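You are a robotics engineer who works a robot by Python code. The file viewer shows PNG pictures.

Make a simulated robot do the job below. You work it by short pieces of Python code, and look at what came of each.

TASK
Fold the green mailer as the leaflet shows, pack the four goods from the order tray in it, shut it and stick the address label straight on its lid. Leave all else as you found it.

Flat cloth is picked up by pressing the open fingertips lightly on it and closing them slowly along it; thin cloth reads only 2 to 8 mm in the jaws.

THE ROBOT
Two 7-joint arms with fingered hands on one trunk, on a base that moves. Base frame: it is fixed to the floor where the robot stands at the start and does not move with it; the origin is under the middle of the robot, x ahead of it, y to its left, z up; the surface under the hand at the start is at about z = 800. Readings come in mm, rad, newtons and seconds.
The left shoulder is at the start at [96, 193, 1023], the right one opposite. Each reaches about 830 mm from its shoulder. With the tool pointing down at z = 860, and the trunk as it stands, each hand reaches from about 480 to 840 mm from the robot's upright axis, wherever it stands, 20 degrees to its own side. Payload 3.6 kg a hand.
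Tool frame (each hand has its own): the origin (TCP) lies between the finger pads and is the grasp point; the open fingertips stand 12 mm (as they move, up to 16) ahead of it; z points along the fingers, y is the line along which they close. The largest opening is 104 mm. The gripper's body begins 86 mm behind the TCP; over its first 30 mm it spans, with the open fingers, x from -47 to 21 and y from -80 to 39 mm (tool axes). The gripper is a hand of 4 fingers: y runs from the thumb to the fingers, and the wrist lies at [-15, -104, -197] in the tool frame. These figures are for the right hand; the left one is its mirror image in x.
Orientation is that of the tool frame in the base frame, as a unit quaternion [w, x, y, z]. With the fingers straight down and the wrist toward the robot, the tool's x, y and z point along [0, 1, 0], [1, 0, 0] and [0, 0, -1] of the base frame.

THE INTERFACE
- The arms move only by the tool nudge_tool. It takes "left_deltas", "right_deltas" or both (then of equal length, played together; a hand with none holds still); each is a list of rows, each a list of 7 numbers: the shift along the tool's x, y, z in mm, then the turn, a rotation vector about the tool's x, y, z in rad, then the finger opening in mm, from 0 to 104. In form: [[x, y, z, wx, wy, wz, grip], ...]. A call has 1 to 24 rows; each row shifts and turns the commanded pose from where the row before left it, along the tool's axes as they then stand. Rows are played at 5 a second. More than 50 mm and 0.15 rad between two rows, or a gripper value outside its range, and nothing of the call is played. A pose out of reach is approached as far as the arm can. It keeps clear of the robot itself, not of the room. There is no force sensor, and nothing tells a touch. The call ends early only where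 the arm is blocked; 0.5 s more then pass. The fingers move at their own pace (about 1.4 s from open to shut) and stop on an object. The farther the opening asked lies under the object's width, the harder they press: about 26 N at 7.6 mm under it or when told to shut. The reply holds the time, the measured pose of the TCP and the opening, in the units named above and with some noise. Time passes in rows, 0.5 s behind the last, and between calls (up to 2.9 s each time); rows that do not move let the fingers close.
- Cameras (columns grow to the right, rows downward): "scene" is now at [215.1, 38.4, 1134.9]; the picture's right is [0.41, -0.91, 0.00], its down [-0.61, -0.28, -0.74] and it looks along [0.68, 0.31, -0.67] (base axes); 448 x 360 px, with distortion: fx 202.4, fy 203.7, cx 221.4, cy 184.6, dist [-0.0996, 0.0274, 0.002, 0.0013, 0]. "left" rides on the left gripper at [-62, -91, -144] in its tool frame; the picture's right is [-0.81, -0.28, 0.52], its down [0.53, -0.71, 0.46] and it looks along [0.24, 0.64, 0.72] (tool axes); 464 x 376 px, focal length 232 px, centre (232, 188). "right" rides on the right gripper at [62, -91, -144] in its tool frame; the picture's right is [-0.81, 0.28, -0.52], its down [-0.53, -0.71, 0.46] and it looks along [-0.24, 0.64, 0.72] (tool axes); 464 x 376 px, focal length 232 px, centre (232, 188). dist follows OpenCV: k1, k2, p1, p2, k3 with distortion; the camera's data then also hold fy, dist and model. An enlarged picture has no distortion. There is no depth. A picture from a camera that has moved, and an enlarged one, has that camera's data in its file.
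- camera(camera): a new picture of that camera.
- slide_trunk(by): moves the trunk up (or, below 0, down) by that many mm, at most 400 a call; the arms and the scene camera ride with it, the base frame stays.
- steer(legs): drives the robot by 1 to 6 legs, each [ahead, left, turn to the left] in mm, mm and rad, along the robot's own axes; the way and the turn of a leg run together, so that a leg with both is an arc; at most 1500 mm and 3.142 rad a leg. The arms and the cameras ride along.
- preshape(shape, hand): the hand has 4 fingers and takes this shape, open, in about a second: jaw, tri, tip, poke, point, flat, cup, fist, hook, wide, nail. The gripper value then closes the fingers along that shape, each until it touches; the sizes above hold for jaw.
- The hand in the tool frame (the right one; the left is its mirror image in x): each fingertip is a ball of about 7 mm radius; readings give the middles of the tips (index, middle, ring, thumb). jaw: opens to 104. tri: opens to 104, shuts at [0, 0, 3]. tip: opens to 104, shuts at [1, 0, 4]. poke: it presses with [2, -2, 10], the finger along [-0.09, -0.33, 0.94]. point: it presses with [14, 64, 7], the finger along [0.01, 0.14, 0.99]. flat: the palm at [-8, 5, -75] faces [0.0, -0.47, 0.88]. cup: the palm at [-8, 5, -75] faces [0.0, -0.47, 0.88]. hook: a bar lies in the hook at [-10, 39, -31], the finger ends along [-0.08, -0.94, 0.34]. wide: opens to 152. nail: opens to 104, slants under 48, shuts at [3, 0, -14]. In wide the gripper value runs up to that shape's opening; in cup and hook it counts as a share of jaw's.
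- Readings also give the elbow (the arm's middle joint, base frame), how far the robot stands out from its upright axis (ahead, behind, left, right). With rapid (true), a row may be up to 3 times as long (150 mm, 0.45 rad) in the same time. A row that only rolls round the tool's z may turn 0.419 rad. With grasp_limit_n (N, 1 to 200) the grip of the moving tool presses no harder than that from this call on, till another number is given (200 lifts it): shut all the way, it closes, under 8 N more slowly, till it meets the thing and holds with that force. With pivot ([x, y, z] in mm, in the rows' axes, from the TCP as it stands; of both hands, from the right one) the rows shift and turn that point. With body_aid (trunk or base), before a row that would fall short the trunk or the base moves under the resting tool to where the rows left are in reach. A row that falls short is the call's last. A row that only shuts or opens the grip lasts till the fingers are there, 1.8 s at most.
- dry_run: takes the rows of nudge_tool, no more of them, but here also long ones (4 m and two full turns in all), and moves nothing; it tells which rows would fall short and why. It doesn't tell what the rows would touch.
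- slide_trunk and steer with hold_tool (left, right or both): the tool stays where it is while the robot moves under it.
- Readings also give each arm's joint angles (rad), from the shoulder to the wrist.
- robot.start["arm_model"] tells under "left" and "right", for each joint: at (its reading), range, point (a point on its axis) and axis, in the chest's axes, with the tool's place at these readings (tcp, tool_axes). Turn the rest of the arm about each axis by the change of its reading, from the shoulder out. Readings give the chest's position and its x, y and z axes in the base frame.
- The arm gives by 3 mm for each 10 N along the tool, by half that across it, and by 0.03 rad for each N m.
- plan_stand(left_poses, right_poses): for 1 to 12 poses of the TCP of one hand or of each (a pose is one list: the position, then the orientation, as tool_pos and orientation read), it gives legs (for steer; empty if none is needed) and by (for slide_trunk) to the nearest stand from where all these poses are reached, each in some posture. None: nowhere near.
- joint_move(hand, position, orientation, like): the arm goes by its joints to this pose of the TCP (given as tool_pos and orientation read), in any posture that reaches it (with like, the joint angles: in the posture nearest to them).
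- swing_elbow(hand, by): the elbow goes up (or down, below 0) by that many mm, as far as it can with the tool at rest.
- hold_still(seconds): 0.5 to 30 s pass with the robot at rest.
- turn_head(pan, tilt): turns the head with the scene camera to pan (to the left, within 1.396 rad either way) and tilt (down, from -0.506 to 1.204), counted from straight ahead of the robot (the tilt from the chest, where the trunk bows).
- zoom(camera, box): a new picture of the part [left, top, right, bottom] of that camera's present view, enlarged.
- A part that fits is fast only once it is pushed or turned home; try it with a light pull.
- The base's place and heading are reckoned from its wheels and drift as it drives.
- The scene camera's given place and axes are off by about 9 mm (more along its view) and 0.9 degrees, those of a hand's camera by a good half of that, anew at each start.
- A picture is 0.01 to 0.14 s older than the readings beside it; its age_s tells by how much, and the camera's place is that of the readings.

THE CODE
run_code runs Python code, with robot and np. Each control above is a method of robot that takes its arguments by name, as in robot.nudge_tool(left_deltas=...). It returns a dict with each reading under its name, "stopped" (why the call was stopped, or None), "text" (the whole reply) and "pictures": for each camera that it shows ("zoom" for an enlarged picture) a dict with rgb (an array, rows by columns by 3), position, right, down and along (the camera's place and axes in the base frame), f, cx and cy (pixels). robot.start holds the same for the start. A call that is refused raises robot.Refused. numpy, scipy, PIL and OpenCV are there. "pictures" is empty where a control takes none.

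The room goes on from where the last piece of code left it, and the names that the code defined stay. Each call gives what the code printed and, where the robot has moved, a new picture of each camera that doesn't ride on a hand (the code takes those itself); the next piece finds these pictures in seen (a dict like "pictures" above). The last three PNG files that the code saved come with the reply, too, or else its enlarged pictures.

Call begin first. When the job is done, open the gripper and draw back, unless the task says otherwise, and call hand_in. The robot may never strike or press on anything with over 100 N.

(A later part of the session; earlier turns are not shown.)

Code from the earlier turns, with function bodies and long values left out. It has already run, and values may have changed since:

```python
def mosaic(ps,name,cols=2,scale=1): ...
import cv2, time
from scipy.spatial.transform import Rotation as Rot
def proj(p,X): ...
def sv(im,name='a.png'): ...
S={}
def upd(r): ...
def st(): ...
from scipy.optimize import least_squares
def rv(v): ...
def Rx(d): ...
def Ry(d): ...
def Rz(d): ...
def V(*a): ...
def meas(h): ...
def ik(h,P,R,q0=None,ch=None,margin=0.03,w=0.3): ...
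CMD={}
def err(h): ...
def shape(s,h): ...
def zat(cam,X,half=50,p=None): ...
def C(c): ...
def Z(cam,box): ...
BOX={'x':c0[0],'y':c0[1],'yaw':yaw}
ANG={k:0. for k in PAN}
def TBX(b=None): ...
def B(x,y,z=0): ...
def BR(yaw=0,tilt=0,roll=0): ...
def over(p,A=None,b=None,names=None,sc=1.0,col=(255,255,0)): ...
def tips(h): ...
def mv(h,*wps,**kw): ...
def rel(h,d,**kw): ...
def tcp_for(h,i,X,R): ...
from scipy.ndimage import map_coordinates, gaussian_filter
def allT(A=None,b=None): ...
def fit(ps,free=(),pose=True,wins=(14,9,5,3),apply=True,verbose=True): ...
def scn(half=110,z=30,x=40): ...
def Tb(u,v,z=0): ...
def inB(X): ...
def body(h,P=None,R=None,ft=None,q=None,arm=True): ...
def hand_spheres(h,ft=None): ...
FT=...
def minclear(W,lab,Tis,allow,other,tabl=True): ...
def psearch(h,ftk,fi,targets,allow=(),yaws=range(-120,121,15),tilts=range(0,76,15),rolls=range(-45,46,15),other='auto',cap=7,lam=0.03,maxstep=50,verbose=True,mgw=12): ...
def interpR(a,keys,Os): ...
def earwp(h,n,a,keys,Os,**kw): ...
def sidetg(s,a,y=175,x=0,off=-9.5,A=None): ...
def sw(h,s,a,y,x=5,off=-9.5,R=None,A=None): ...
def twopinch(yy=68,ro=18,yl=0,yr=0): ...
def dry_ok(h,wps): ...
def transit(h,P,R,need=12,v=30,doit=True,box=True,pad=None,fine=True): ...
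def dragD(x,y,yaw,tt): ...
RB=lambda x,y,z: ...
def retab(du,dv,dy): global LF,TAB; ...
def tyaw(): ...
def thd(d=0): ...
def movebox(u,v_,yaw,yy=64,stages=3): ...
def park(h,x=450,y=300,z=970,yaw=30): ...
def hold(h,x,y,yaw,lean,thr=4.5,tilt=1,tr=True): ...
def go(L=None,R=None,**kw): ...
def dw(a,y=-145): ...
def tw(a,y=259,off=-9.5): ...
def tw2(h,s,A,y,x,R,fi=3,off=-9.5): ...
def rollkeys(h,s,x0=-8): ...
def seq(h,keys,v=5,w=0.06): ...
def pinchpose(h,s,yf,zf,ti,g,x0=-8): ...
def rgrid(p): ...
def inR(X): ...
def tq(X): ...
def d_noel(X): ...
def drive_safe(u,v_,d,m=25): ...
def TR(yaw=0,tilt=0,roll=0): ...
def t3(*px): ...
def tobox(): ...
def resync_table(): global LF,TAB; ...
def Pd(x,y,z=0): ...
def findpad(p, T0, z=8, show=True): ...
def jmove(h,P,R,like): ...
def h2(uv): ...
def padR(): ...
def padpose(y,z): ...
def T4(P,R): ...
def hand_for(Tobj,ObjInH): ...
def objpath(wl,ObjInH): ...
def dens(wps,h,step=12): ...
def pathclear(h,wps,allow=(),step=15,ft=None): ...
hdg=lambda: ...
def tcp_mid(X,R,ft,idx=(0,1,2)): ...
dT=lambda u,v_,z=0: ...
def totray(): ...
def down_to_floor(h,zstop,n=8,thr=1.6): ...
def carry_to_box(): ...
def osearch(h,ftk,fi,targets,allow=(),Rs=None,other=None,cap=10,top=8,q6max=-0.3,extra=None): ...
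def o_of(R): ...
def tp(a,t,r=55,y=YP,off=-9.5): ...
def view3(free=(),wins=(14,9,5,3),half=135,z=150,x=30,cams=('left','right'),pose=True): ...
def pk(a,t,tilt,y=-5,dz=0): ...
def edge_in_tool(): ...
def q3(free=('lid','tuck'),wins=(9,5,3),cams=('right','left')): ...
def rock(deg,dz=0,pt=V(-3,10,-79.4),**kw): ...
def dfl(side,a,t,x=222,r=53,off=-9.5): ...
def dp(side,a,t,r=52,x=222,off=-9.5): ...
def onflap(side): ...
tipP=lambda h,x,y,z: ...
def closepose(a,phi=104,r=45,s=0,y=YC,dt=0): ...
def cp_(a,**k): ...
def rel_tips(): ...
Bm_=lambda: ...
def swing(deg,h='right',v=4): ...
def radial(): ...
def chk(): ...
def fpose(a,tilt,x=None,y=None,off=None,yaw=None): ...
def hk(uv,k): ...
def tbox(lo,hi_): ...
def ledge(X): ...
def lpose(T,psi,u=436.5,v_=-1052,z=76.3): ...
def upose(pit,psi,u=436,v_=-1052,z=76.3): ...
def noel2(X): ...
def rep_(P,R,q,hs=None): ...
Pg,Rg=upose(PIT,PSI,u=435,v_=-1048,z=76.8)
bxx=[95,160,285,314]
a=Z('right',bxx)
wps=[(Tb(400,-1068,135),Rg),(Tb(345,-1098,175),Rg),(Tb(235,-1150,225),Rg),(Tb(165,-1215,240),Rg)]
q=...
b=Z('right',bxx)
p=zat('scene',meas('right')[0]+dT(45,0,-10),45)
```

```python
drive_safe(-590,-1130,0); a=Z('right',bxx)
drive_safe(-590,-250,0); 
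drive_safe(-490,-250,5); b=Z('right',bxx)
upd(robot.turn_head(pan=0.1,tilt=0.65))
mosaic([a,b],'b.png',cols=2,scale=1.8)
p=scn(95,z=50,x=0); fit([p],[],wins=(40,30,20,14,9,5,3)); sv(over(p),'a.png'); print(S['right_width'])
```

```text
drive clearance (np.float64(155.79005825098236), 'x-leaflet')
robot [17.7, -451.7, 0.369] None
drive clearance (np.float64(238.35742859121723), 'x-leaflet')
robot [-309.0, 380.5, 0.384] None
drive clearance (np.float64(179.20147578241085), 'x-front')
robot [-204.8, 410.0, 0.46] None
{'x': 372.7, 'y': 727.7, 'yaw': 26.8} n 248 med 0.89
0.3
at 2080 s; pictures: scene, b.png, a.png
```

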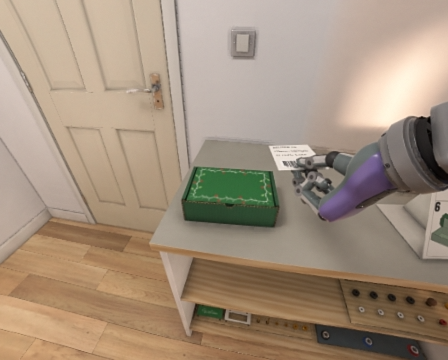

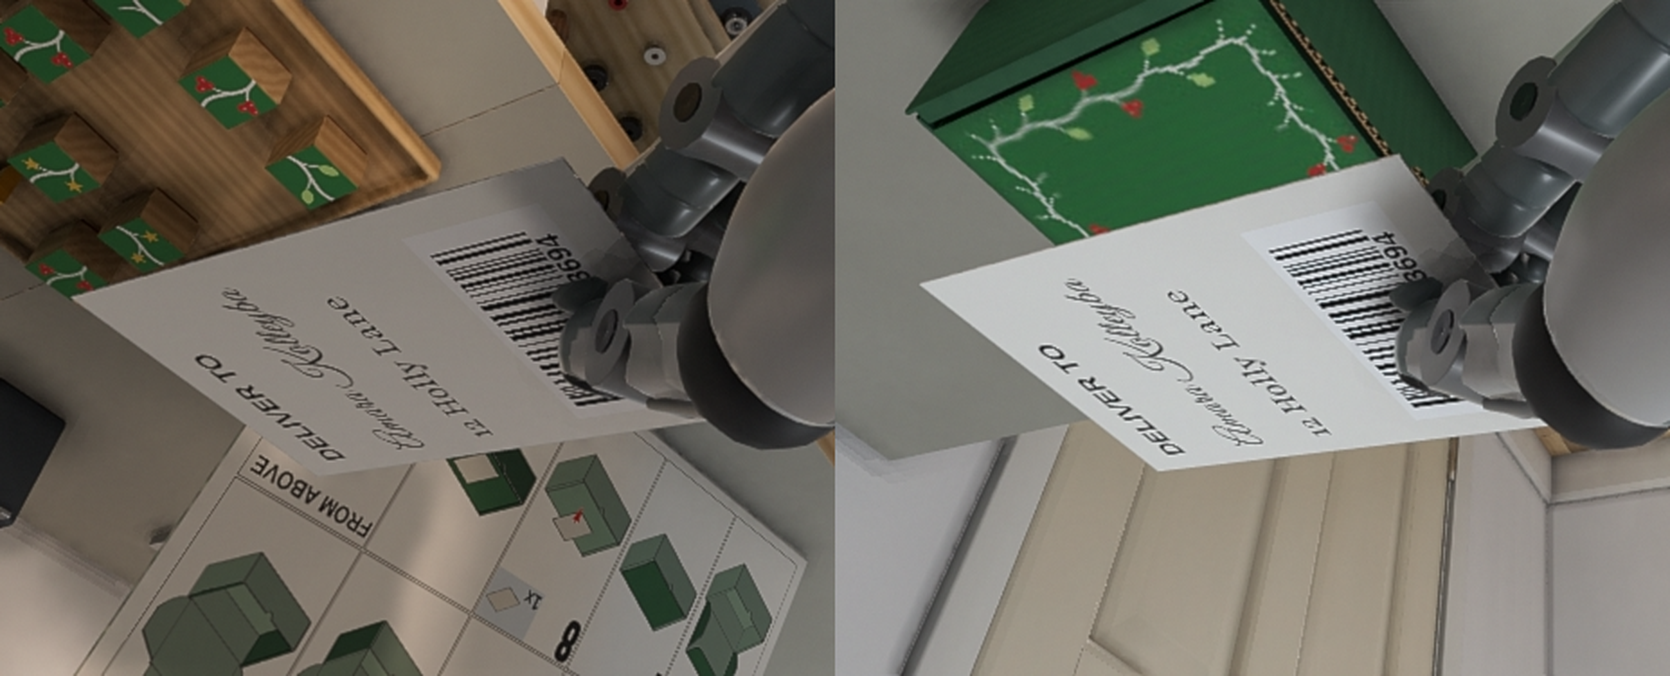

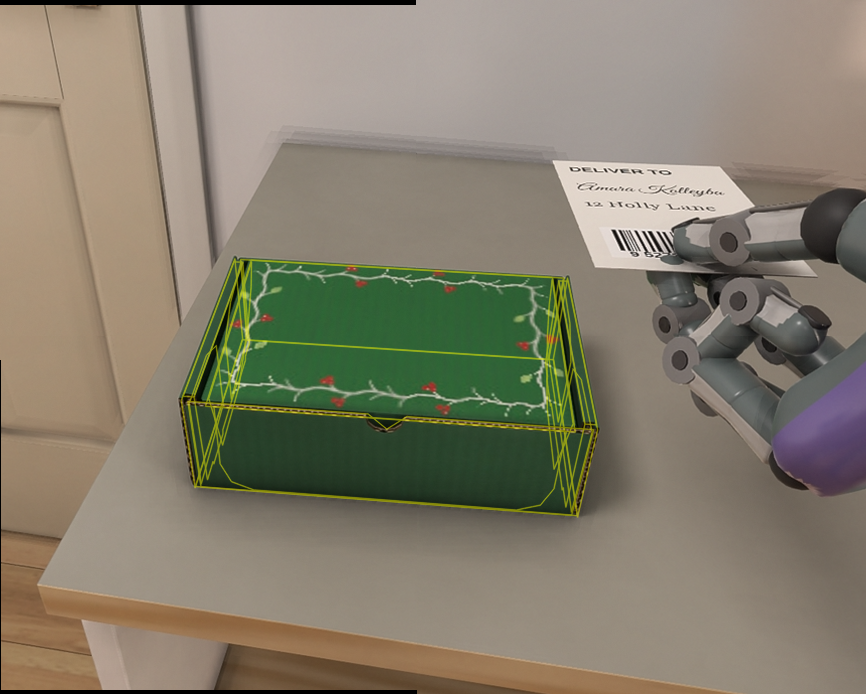

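```python
resync_table(); bx,by=TBX()[:3,0],TBX()[:3,1]
LW,LL=76.0,114.0
LC=np.array([(LL/2,LW/2,0),(LL/2,-LW/2,0),(-LL/2,-LW/2,0),(-LL/2,LW/2,0)])  # FL,FR,NR,NL
def posefrom(x,T0):
    T=np.eye(4); T[:3,:3]=rv(x[3:]); T[:3,3]=x[:3]; return T0@T
def tf(T,X): return X@T[:3,:3].T+T[:3,3]
obs=[(p,0,(553,160)),(p,1,(720,167)),(p,2,(817,277)),(p,3,(595,267)),(b,0,hk((1159-835,471),1.8)),(b,1,hk((919-835,284),1.8)),(b,2,hk((1398-835,155),1.8))]
P,R=meas('right'); T0=T4(P+bx*45,TBX()[:3,:3])
s_=least_squares(lambda x: np.concatenate([(proj(c,tf(posefrom(x,T0),LC[i]))-np.array(uv))/c['f']*np.linalg.norm(T0[:3,3]-c['position']) for c,i,uv in obs]),np.zeros(6))
LT=posefrom(s_.x,T0); print(s_.fun.round(1)); LinR=np.linalg.inv(T4(P,R))@LT; print(LinR.round(3))
print([(np.linalg.inv(LT)@np.r_[w,1])[:3].round(1) for w in tips('right')])
def lrep(T):
    M=np.linalg.inv(TBX())@T; e=Rot.from_matrix(M[:3,:3]).as_euler('ZYX',degrees=True); print('label in box',M[:3,3].round(1),'yaw %.1f pitch %.1f roll %.1f'%tuple(e),'far corners',tf(M,LC[:2]).round(1).tolist())
lrep(LT)
def lfit(ps,T0,wins=(4,2.5,1.5),show=None):
    ts=np.linspace(0.06,0.94,22); E=np.concatenate([LC[i]+(LC[(i+1)%4]-LC[i])*ts[:,None] for i in range(4)]); Dd=np.concatenate([np.tile((LC[(i+1)%4]-LC[i])/np.linalg.norm(LC[(i+1)%4]-LC[i]),(22,1)) for i in range(4)])
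    x=np.zeros(6); Is=[gaussian_filter(np.log(c['rgb'].astype(np.float32)+12),(0.8,0.8,0)) for c in ps]
    for w in wins:
        T=posefrom(x,T0); X=tf(T,E); M=[]
        Wh=np.vstack([body('right')[0][:-12],body('left')[0][:-12]])
        for c,I in zip(ps,Is):
            o=c['position']; d=X-o; L_=np.linalg.norm(d,axis=1); d/=L_[:,None]; tt=(Wh[:,:3]-o)@d.T; dist=np.sqrt(np.maximum(((Wh[:,:3]-o)**2).sum(1)[:,None]-tt**2,0))
            occ=((dist<Wh[:,3:4]+2)&(tt>45)&(tt<L_+4)).any(0)
            uv=proj(c,X); t=proj(c,X+Dd@T[:3,:3].T)-uv; t/=np.linalg.norm(t,axis=1)[:,None]; nn=np.c_[-t[:,1],t[:,0]]; sc=c['f']/L_; H,W_=I.shape[:2]
            ok=~occ&np.isfinite(uv).all(1)&(uv>4).all(1)&(uv[:,0]<W_-4)&(uv[:,1]<H-4); idx=np.where(ok)[0]
            ss=np.linspace(-1,1,41)[None]*np.maximum(w*sc[idx],2.5)[:,None]
            sm=lambda off: np.stack([map_coordinates(I[...,k],[uv[idx,1,None]+nn[idx,1,None]*(ss+off),uv[idx,0,None]+nn[idx,0,None]*(ss+off)],order=1,mode='nearest') for k in range(3)],-1)
            g=np.abs(sm(1)-sm(-1)).sum(-1); j=(g*np.exp(-0.3*np.linspace(-1,1,41)**2)).argmax(1); k=np.arange(len(idx)); good=(g[k,j]>0.2)&(j>0)&(j<40)
            M.append((idx[good],(uv[idx]+nn[idx]*ss[k,j][:,None])[good],nn[idx][good],sc[idx][good]))
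        f=lambda x: np.concatenate([((proj(c,tf(posefrom(x,T0),E[m[0]]))-m[1])*m[2]).sum(1)/m[3] for c,m in zip(ps,M) if len(m[0])]+[x[:3]*0.03,x[3:]*1.5])
        s_=least_squares(f,x,loss='cauchy',f_scale=0.7); x=s_.x
    T=posefrom(x,T0); print('n',[len(m[0]) for m in M],'med',np.median(np.abs(s_.fun)).round(2))
    if show:
        ims=[]
        for c in ps:
            im=np.ascontiguousarray(c['rgb']).astype(np.uint8).copy(); k=620/im.shape[1]; im=cv2.resize(im,(620,500),interpolation=cv2.INTER_CUBIC); sc2=np.array([620/c['rgb'].shape[1],500/c['rgb'].shape[0]])
            cv2.polylines(im,[((proj(c,tf(T,LC))+0.5)*sc2*16-8).astype(np.int32)],True,(255,0,255),1,cv2.LINE_AA,4); ims.append(im)
        sv(np.hstack(ims),show)
    return T
LT=lfit([p,b],LT,show='c.png'); lrep(LT); LinR=np.linalg.inv(T4(*meas('right')))@LT
```

```text
drift [-7.5 15. ] 0.29
[ 0.5 -0.4  0.6 -0.6 -0.2  0.  -0.5 -0.2  0.7 -0.5  1.   0.  -0.7 -0.3]
[[ 0.45  -0.891 -0.068 22.852]
 [-0.123  0.014 -0.992 -7.239]
 [ 0.885  0.455 -0.103 44.845]
 [ 0.     0.     0.     1.   ]]
[array([-42.8,  -5.5,  -5.1]), array([-51.4,   9.1,  -5.7]), array([-118.8,   -7.6,   11.8]), array([-47.4,   1.8,   7. ])]
label in box [-120.4 -110.3  234.1] yaw 0.5 pitch 6.4 roll -0.3 far corners [[-64.1, -71.8, 227.6], [-63.3, -147.8, 227.9]]
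n [67, 69] med 0.35
label in box [-119.6 -109.7  233.7] yaw 0.5 pitch 6.0 roll 0.5 far corners [[-63.2, -71.2, 228.1], [-62.6, -147.2, 227.3]]
at 2080 s; pictures: c.png
```

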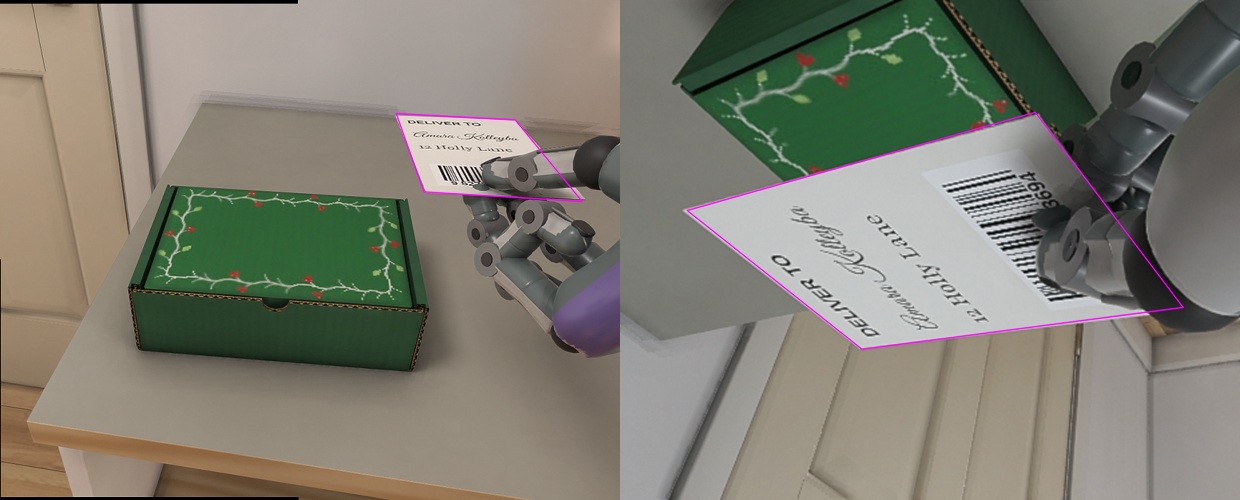

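```python
import inspect
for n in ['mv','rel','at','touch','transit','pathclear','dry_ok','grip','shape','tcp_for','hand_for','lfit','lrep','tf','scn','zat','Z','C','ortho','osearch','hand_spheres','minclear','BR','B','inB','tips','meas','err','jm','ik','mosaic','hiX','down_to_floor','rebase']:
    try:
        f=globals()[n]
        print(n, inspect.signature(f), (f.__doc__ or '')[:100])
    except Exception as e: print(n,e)
print(BOX,ANG)
print(LinR.round(3)); lrep(LT)
print(meas('right'),meas('left'))
```

```text
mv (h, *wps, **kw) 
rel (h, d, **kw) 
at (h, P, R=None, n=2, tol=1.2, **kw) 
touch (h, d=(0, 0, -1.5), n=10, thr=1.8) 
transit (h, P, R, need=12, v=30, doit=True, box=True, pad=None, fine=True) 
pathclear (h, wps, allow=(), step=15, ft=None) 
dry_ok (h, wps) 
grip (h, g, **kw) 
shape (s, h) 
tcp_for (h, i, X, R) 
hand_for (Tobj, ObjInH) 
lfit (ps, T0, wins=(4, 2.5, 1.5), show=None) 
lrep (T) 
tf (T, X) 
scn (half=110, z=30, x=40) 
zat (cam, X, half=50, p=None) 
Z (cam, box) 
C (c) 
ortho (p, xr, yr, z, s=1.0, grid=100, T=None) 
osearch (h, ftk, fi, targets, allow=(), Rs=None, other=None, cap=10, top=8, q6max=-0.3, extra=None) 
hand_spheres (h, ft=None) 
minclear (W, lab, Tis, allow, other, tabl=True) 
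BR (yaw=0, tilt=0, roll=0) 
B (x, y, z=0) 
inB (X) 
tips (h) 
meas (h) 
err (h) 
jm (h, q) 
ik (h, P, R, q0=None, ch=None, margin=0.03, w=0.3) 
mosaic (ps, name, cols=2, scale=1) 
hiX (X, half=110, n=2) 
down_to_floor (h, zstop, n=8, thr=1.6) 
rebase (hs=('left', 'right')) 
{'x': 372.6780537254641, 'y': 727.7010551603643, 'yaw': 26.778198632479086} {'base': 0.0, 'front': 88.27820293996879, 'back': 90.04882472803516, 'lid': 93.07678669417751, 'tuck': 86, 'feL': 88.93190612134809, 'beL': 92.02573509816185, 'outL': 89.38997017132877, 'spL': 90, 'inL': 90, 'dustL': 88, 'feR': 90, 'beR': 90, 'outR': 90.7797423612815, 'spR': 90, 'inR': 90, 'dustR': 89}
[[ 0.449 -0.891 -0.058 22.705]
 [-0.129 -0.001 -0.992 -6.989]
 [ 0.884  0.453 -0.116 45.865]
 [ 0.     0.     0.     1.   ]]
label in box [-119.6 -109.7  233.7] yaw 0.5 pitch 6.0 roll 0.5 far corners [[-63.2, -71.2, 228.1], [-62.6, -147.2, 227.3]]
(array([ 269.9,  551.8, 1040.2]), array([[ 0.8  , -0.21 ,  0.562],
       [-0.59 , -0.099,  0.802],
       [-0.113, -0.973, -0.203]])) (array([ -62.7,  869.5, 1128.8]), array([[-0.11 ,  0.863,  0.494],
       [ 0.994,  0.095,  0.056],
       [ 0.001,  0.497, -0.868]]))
at 2080 s; pictures: none, as the robot has not moved
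```

```python
p=C('scene'); pr=C('right'); pl=C('left')
mosaic([p,pr,pl],'a.png',cols=2,scale=1.5)
print(FT.keys() if hasattr(FT,'keys') else FT)
print(tips('right'))
```

```text
dict_keys(['tip0', 'jaw0', 'jaw104', 'poke', 'point', 'flat', 'nail50', 'wide', 'tri0', 'tri24'])
[[ 279.118  550.322 1035.272]
 [ 264.777  559.319 1035.506]
 [ 214.677  514.732 1060.542]
 [ 272.854  555.379 1047.731]]
at 2083 s; pictures: a.png
```

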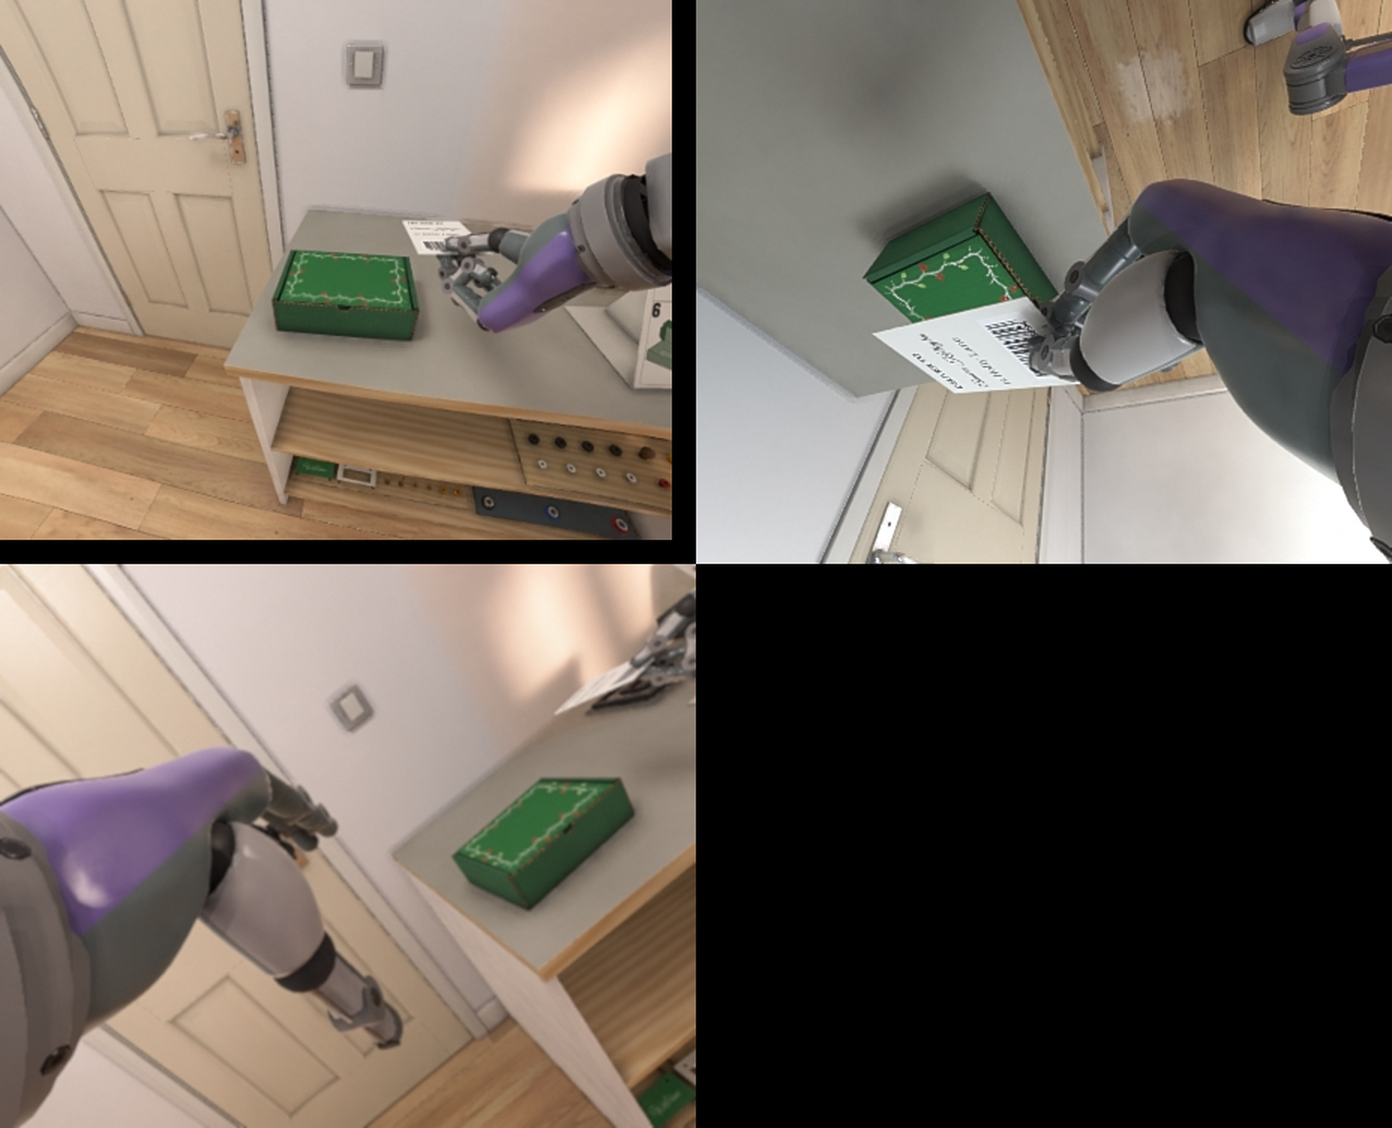

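```python
TB=TBX()
def lidz(x,y=0):
    T=allT()['lid']; Ti=np.linalg.inv(TB)@T
    n=Ti[:3,2]; p0=Ti[:3,3]
    return p0[2]-(n[0]*(x-p0[0])+n[1]*(y-p0[1]))/n[2]
print([round(lidz(x),1) for x in (-76,-57,0,57,76)])
def Lpose(pitch,dz=0,xf=57,y=-20.5,yaw=0,roll=0):
    R=Rz(np.radians(yaw))@Ry(np.radians(pitch))@Rx(np.radians(roll)) if abs(Rz(1.0)[0,0]-np.cos(1.0))<1e-6 else Rz(yaw)@Ry(pitch)@Rx(roll)
    P=V(xf,y,lidz(xf)+1+dz)-R@V(57,0,0)
    return TBX()@T4(P,R)
hs=hand_spheres('right'); Tis={n:np.linalg.inv(T) for n,T in allT().items()}
for pit in (0,5,10,15,20,25,30,35):
    T=Lpose(pit); H=T@np.linalg.inv(LinR); P,R=H[:3,3],H[:3,:3]
    q,e=ik('right',P,R,np.array(S['right_joint angles']))
    W,lab=body('right',P,R,hs,q)
    print(pit,minclear(W,lab,Tis,(),None),round(e,1),q.round(2),inB(P).round(0))
lrep(Lpose(25))
```

```text
[np.float64(64.7), np.float64(65.7), np.float64(68.8), np.float64(71.9), np.float64(73.0)]
0 (np.float64(-8.845596791976428), 'f0-tuck') 0.0 [ 1.54  0.52 -1.11  1.94  0.59 -1.23 -2.34] [-52. -21.  73.]
5 (np.float64(-9.862657429348777), 'f0-lid') 0.0 [ 1.56  0.49 -1.04  1.91  0.7  -1.32 -2.39] [-51. -21.  82.]
10 (np.float64(-6.588199849977501), 'f0-front') 0.0 [ 1.62  0.47 -1.02  1.87  0.83 -1.38 -2.4 ] [-50. -21.  91.]
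15 (np.float64(3.5630556707510905), 'f0-front') 0.0 [ 1.67  0.44 -1.    1.81  0.94 -1.44 -2.42] [-48. -21. 101.]
20 (np.float64(15.144291337178679), 'f0-front') 0.0 [ 1.71  0.4  -0.97  1.73  1.04 -1.51 -2.44] [-45. -21. 110.]
25 (np.float64(27.0191928998117), 'f0-front') 0.0 [ 1.75  0.36 -0.93  1.63  1.12 -1.57 -2.47] [-42. -21. 119.]
30 (np.float64(38.83011163864773), 'f0-front') 0.0 [ 1.79  0.32 -0.9   1.52  1.19 -1.64 -2.5 ] [-37. -21. 127.]
35 (np.float64(49.83257771622232), 'f0-lid') 0.0 [ 1.84  0.27 -0.87  1.39  1.24 -1.71 -2.53] [-32. -21. 135.]
label in box [  5.3 -20.5  97. ] yaw 0.0 pitch 25.0 roll -0.0 far corners [[57.0, 17.5, 72.9], [57.0, -58.5, 72.9]]
at 2083 s; pictures: none, as the robot has not moved
```

```python
T=Lpose(20); H=T@np.linalg.inv(LinR); Pr,Rr=H[:3,3],H[:3,:3]
q,e=ik('right',Pr,Rr,np.array(S['right_joint angles'])); Wr,labr=body('right',Pr,Rr,hs,q)
print(np.array(FT['point']), np.array(FT['poke']))
Rs=[(y,t,r) for y in range(-120,31,15) for t in range(-15,61,15) for r in range(-45,46,15)]
Xp=B(51,-20.5,84)
out=osearch('left','point',0,[(Xp,ANG)],allow=(('t0','lid'),),Rs=Rs,other=Wr,cap=25,top=14)
for r in out[:14]:
    R=BR(*r[1]); print(r[1],(np.linalg.inv(TBX())[:3,:3]@R@V(0,0.14,0.99)).round(2))
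```

```text
[[ 14.3  64.3   0. ]
 [ -8.6  -7.5 -55. ]
 [-24.8 -10.3 -61.4]
 [ 18.   31.2 -26.3]] [[ -0.2  10.4   6.8]
 [ -9.   -3.  -42.8]
 [-24.8  -6.2 -50.4]
 [ 35.5  40.4 -30.6]]
69 65
((-120, -15, 45), 10.9, 't0-lid', 0.6, array([ 1.91,  0.2 , -0.75,  0.71,  1.41, -1.3 , -2.16]))
((-105, 0, 45), 10.9, 't0-lid', 0.76, array([ 1.74,  0.35, -0.74,  0.99,  1.49, -1.11, -1.8 ]))
((-90, 0, 30), 10.9, 't0-lid', 0.82, array([ 1.91,  0.42, -1.1 ,  1.02,  1.56, -1.04, -1.3 ]))
((-90, 0, 45), 10.9, 't0-lid', 0.86, array([ 1.65,  0.46, -0.81,  1.33,  1.2 , -0.96, -1.28]))
((-90, 15, 30), 10.9, 't0-lid', 0.78, array([ 1.69,  0.38, -0.72,  0.99,  1.57, -1.07, -1.46]))
((-75, -15, 15), 10.9, 't0-lid', 0.53, array([ 1.99,  0.13, -0.87,  0.73,  1.09, -1.45, -0.96]))
((-75, -15, 30), 10.9, 't0-lid', 0.63, array([ 1.84,  0.26, -0.87,  1.16,  0.92, -1.38, -0.87]))
((-75, 0, 15), 10.9, 't0-lid', 0.67, array([ 1.82,  0.27, -0.74,  0.95,  1.2 , -1.32, -0.96]))
((-75, 0, 30), 10.9, 't0-lid', 0.81, array([ 1.73,  0.41, -0.85,  1.3 ,  1.07, -1.14, -0.84]))
((-75, 15, 15), 10.9, 't0-lid', 0.75, array([ 1.67,  0.35, -0.64,  1.04,  1.38, -1.15, -1.06]))
((-75, 15, 30), 10.9, 't0-lid', 0.87, array([ 1.55,  0.47, -0.72,  1.36,  1.2 , -0.92, -0.93]))
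((-60, -15, 15), 10.9, 't0-lid', 0.62, array([ 2.01,  0.23, -1.1 ,  0.96,  1.15, -1.39, -0.52]))
((-60, -15, 30), 10.9, 't0-lid', 0.54, array([ 1.82,  0.24, -0.88,  1.26,  0.74, -1.47, -0.54]))
((-60, 0, 0), 10.9, 't0-lid', 0.62, array([ 1.83,  0.25, -0.71,  0.89,  1.19, -1.38, -0.64]))
(-120, -15, 45) [ 0.63 -0.31 -0.71]
(-105, 0, 45) [ 0.64 -0.32 -0.7 ]
(-90, 0, 30) [ 0.49 -0.14 -0.86]
(-90, 0, 45) [ 0.7  -0.14 -0.7 ]
(-90, 15, 30) [ 0.49 -0.36 -0.79]
(-75, -15, 15) [ 0.22  0.17 -0.96]
(-75, -15, 30) [ 0.46  0.21 -0.86]
(-75, 0, 15) [ 0.28 -0.07 -0.96]
(-75, 0, 30) [ 0.51 -0.01 -0.86]
(-75, 15, 15) [ 0.35 -0.3  -0.89]
(-75, 15, 30) [ 0.57 -0.22 -0.79]
(-60, -15, 15) [ 0.17  0.23 -0.96]
(-60, -15, 30) [ 0.39  0.32 -0.86]
(-60, 0, 0) [ 0.07 -0.12 -0.99]
at 2083 s; pictures: none, as the robot has not moved
```

```python
def LH(T):
    H=T@np.linalg.inv(LinR); return H[:3,3],H[:3,:3]
w1=LH(Lpose(14,dz=100,xf=20,y=-50)); w2=LH(Lpose(20,dz=40))
pathclear('right',[w1,w2],step=30)
print(dry_ok('right',[w1,w2]))
mv('right',w1,w2,v=10,w=0.04)
robot.hold_still(seconds=1.0)
def lmeas(extra=(),show='c.png'):
    global LT,LinR
    T0=T4(*meas('right'))@LinR
    ps=[zat('scene',T0[:3,3],55),Z('right',[95,160,285,314])]+[f(T0) for f in extra]
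    LT=lfit(ps,T0,show=show); new=np.linalg.inv(T4(*meas('right')))@LT
    print('shift in hand',(new[:3,3]-LinR[:3,3]).round(1)); LinR=new; lrep(LT); return ps
ps=lmeas(extra=[lambda T:zat('left',T[:3,3],70)])
```

```text
['f0-front 152', 'f0-front 133', 'f0-front 117', 'f0-front 102', 'f0-front 86', 'f0-front 70', 'f0-front 55']
[ 1.84  0.42 -1.02  1.72  1.15 -1.51 -2.4 ]
(True, 'every row is in reach')
right [342.7 689.1 950. ] err [ 0.9  0.5 -1.3] [ 0.  -0.3  0. ] w 0.3
n [40, 65, 68] med 0.27
shift in hand [-2.8  1.1 -2.1]
label in box [  1.3 -18.9 131.8] yaw 0.9 pitch 22.2 roll -1.9 far corners [[52.9, 19.9, 109.0], [55.1, -56.0, 111.4]]
at 2093 s; pictures: scene, c.png
```

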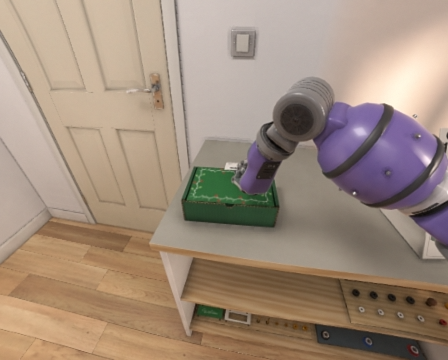

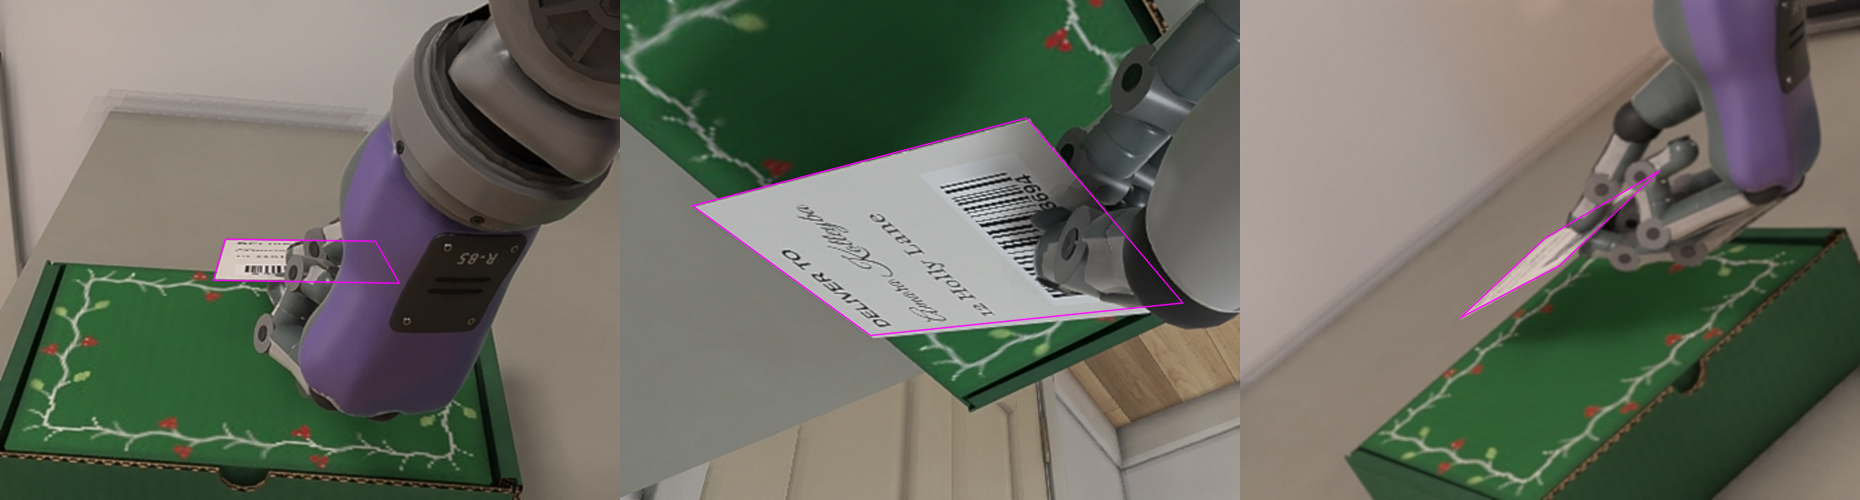

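```python
shape('point','left')
print(np.array(S['left_fingertips']))
RL=BR(-70,0,10)
Pl=tcp_for('left',0,B(51,60,170),RL)
w=transit('left',Pl,RL,need=20,v=30)
pl=C('left'); pr=C('right'); p=scn(90,70,0)
mosaic([pl,pr],'a.png',cols=2,scale=2)
print(S['left_joint angles'])
```

```text
[[-13.7  67.3  -2.5]
 [  9.6  -6.7 -56.7]
 [ 24.  -10.9 -57.1]
 [-17.9  40.4 -27.1]]
left at [351.6 860.6 971.9] [-0.1  0.1  0.5] [-0.1  0.2  0.1]
[2.0, 0.386, -0.733, 0.853, 1.326, -1.501, -0.941]
at 2103 s; pictures: scene, a.png
```

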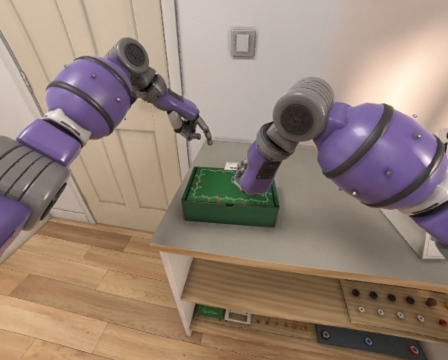

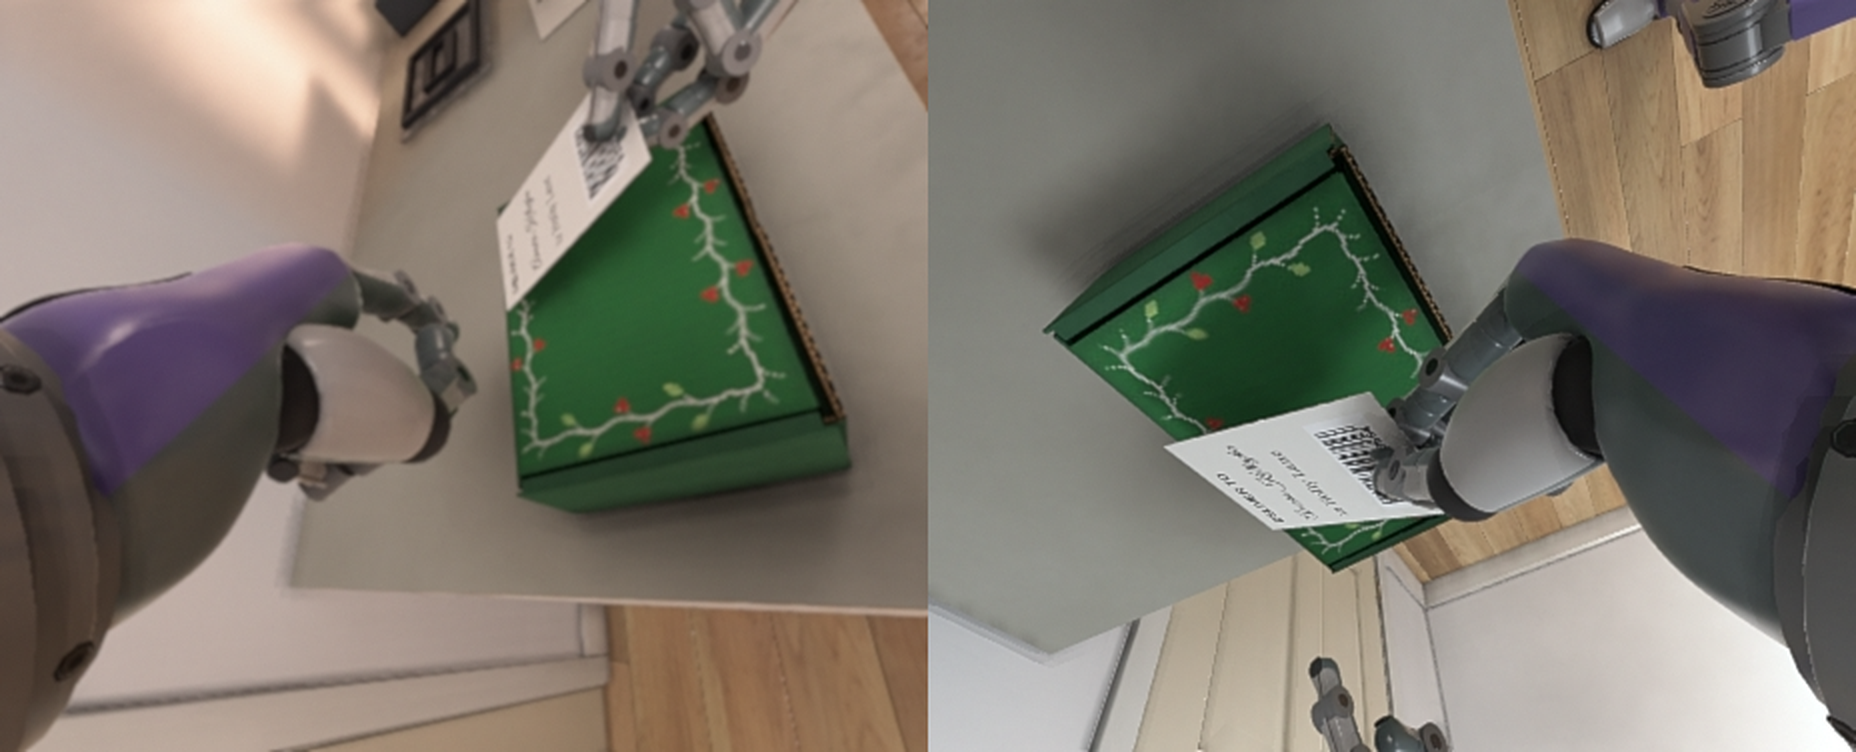

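```python
def lmeas(show='c.png',wins=(5,3,1.5)):
    global LT,LinR
    T0=T4(*meas('right'))@LinR
    ps=[Z('right',[95,160,285,314]),zat('left',T0[:3,3],75),zat('scene',T0[:3,3],45)]
    LT=lfit(ps,T0,wins=wins,show=show); new=np.linalg.inv(T4(*meas('right')))@LT
    print('shift in hand',(new[:3,3]-LinR[:3,3]).round(1)); LinR=new; lrep(LT); return ps
ps=lmeas()
```

```text
n [66, 77, 40] med 0.17
shift in hand [ 0.5 -0.4 -1. ]
label in box [  0.9 -19.5 132.9] yaw 1.0 pitch 22.3 roll -1.4 far corners [[52.7, 19.4, 110.4], [54.6, -56.6, 112.1]]
at 2103 s; pictures: c.png
```

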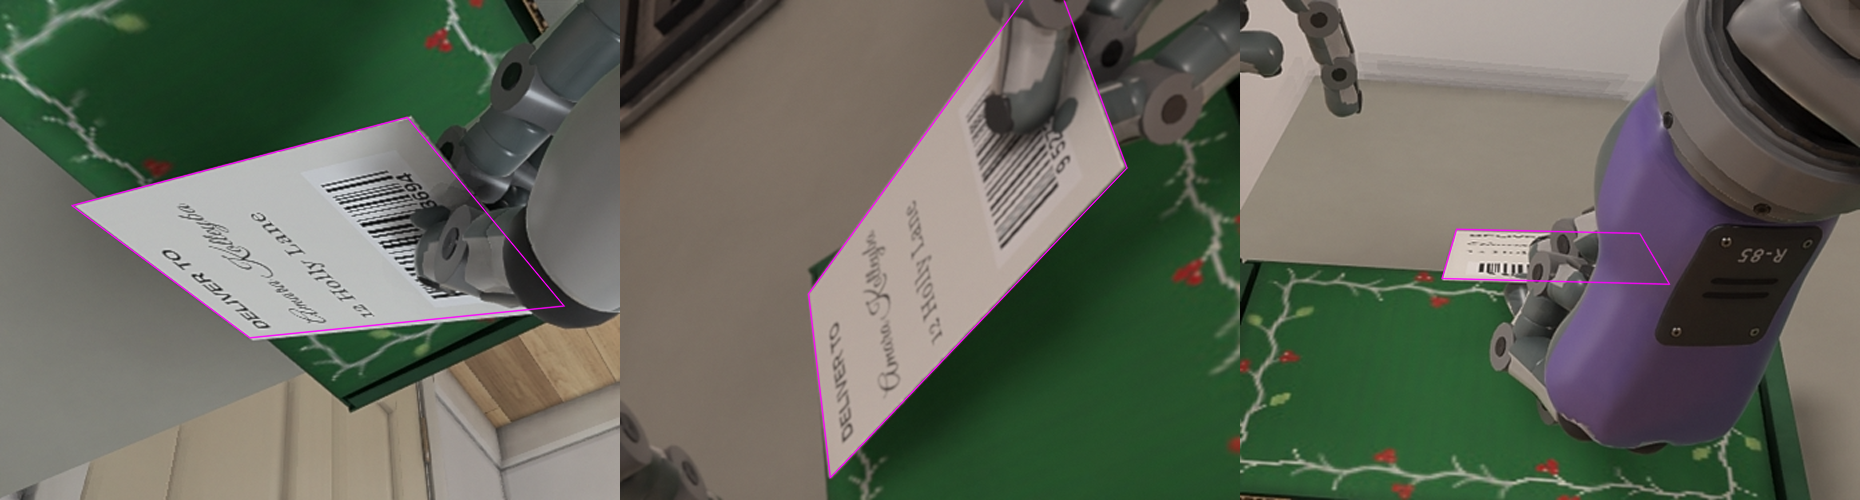

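```python
zr=Z('right',[50,50,300,300]); zl=Z('left',[200,40,450,270]); sc_=scn(70,60,0)
for nm,pp_ in (('r',[zr]),('l',[zl]),('s',[sc_]),('all',[zr,zl,sc_])):
    print(nm,end=' '); A2,b2=fit(pp_,free=(),wins=(5,3,2),apply=False)
A2,b2=fit([zr,zl,sc_],free=('lid',),wins=(5,3,2),apply=False)
ims=[cv2.resize(over(c,A2,b2,names=['lid','front','outL','outR','back']),(700,640)) for c in (zr,zl)]
sv(np.hstack(ims),'a.png')
```

```text
r {'x': 373.5, 'y': 728.9, 'yaw': 26.2} n 208 med 0.72
l {'x': 371.7, 'y': 728.1, 'yaw': 26.7} n 169 med 0.5
s {'x': 372.6, 'y': 727.1, 'yaw': 26.7} n 188 med 0.26
all {'x': 372.0, 'y': 728.1, 'yaw': 26.7} n 587 med 0.86
{'x': 372.0, 'y': 728.2, 'yaw': 26.6, 'lid': 91.9} n 632 med 0.72
at 2103 s; pictures: a.png
```

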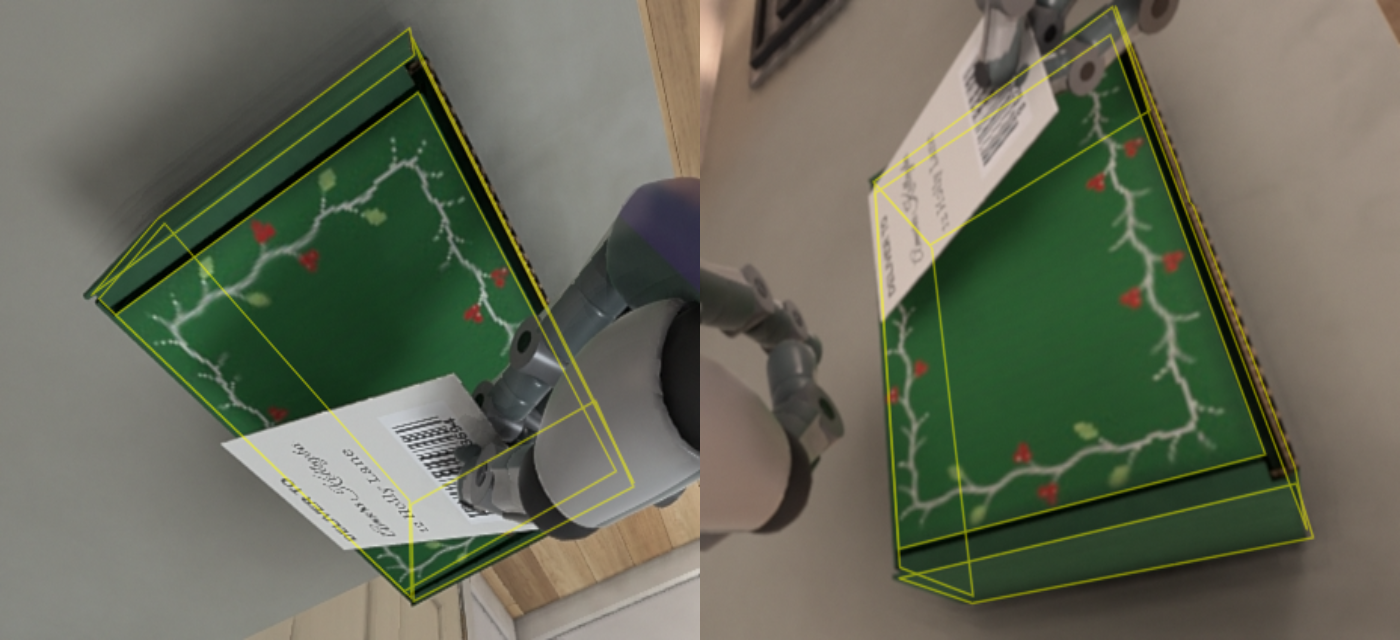

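```python
BOX.update(b2); ANG['lid']=92.2
print([round(lidz(x),1) for x in (-76,-57,0,57,76)])
w=LH(Lpose(19,dz=11)); pathclear('right',[w],step=15)
mv('right',w,v=5,w=0.02); robot.hold_still(seconds=0.7)
ps=lmeas()
```

```text
[np.float64(67.0), np.float64(67.8), np.float64(70.0), np.float64(72.3), np.float64(73.0)]
['f0-front 41', 'f0-front 29', 'f0-front 17']
[ 1.8   0.47 -1.11  1.78  1.05 -1.37 -2.34]
right [345.5 691.4 918.2] err [2.4 1.1 0.6] [ 0.2 -0.2  0. ] w 0.3
n [67, 72, 41] med 0.27
shift in hand [0.9 1.2 0. ]
label in box [  5.8 -21.3 102.3] yaw -1.0 pitch 17.8 roll -0.9 far corners [[60.5, 15.7, 84.3], [59.5, -60.3, 85.4]]
at 2105 s; pictures: scene, c.png
```

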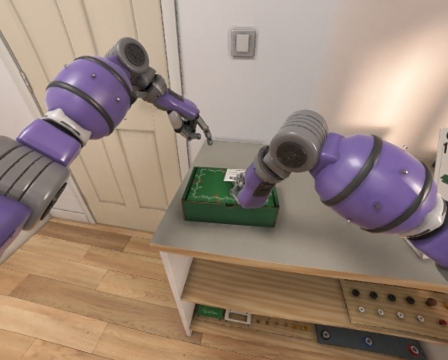

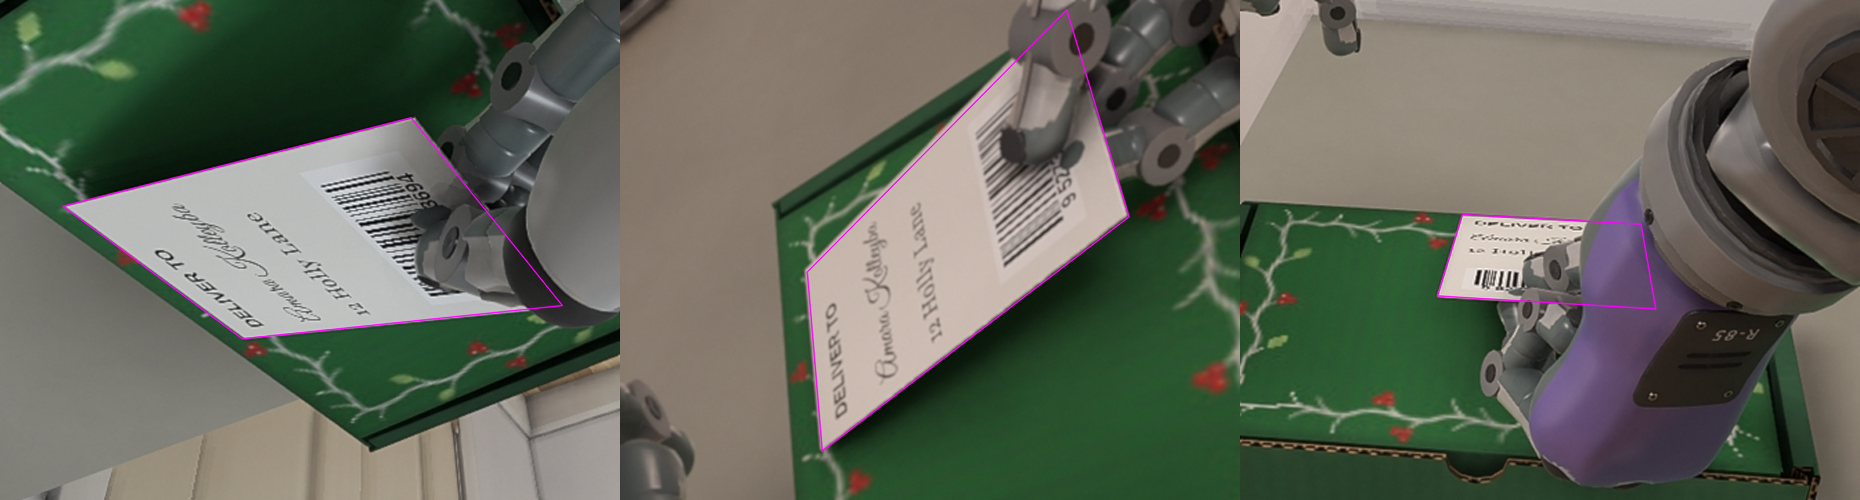

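```python
def lgo(Td,v=3):
    D=Td@np.linalg.inv(LT); H=D@T4(*CMD['right']); mv('right',(H[:3,3],H[:3,:3]),v=v,w=0.012); robot.hold_still(seconds=0.6)
lgo(Lpose(19,dz=5,xf=58.5))
ps=lmeas(wins=(3,2,1.5))
```

```text
right [343.9 691.2 914.9] err [1.6 1.3 1.8] [-0.1 -0.2 -0.2] w 0.3
n [62, 72, 39] med 0.38
shift in hand [1.4 0.7 0.7]
label in box [  4.7 -21.1  96.8] yaw -0.6 pitch 19.3 roll 0.3 far corners [[59.0, 16.3, 78.2], [58.0, -59.7, 77.8]]
at 2107 s; pictures: scene, c.png
```

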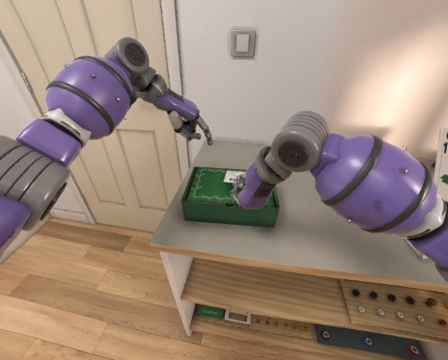

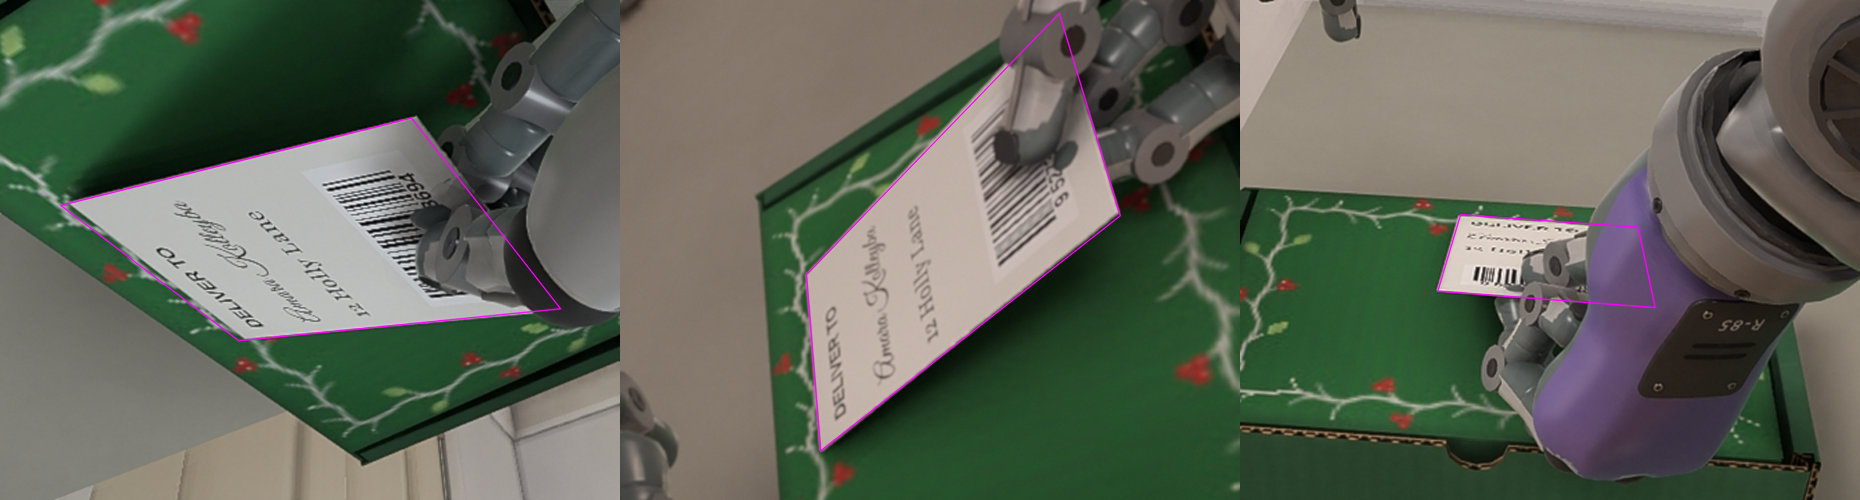

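```python
lgo(Lpose(19.3,dz=1,xf=58.5,yaw=0.1))
ps=lmeas(wins=(3,2,1.5))
```

```text
right [344.6 691.  909.3] err [ 2.2  1.3 -0.2] [0.1 0.1 0. ] w 0.3
n [67, 68, 43] med 0.22
shift in hand [-1.6 -1.3 -0.6]
label in box [  4.6 -19.6  92.8] yaw 0.5 pitch 19.1 roll 1.0 far corners [[58.4, 18.8, 74.8], [58.6, -57.2, 73.6]]
at 2108 s; pictures: scene, c.png
```

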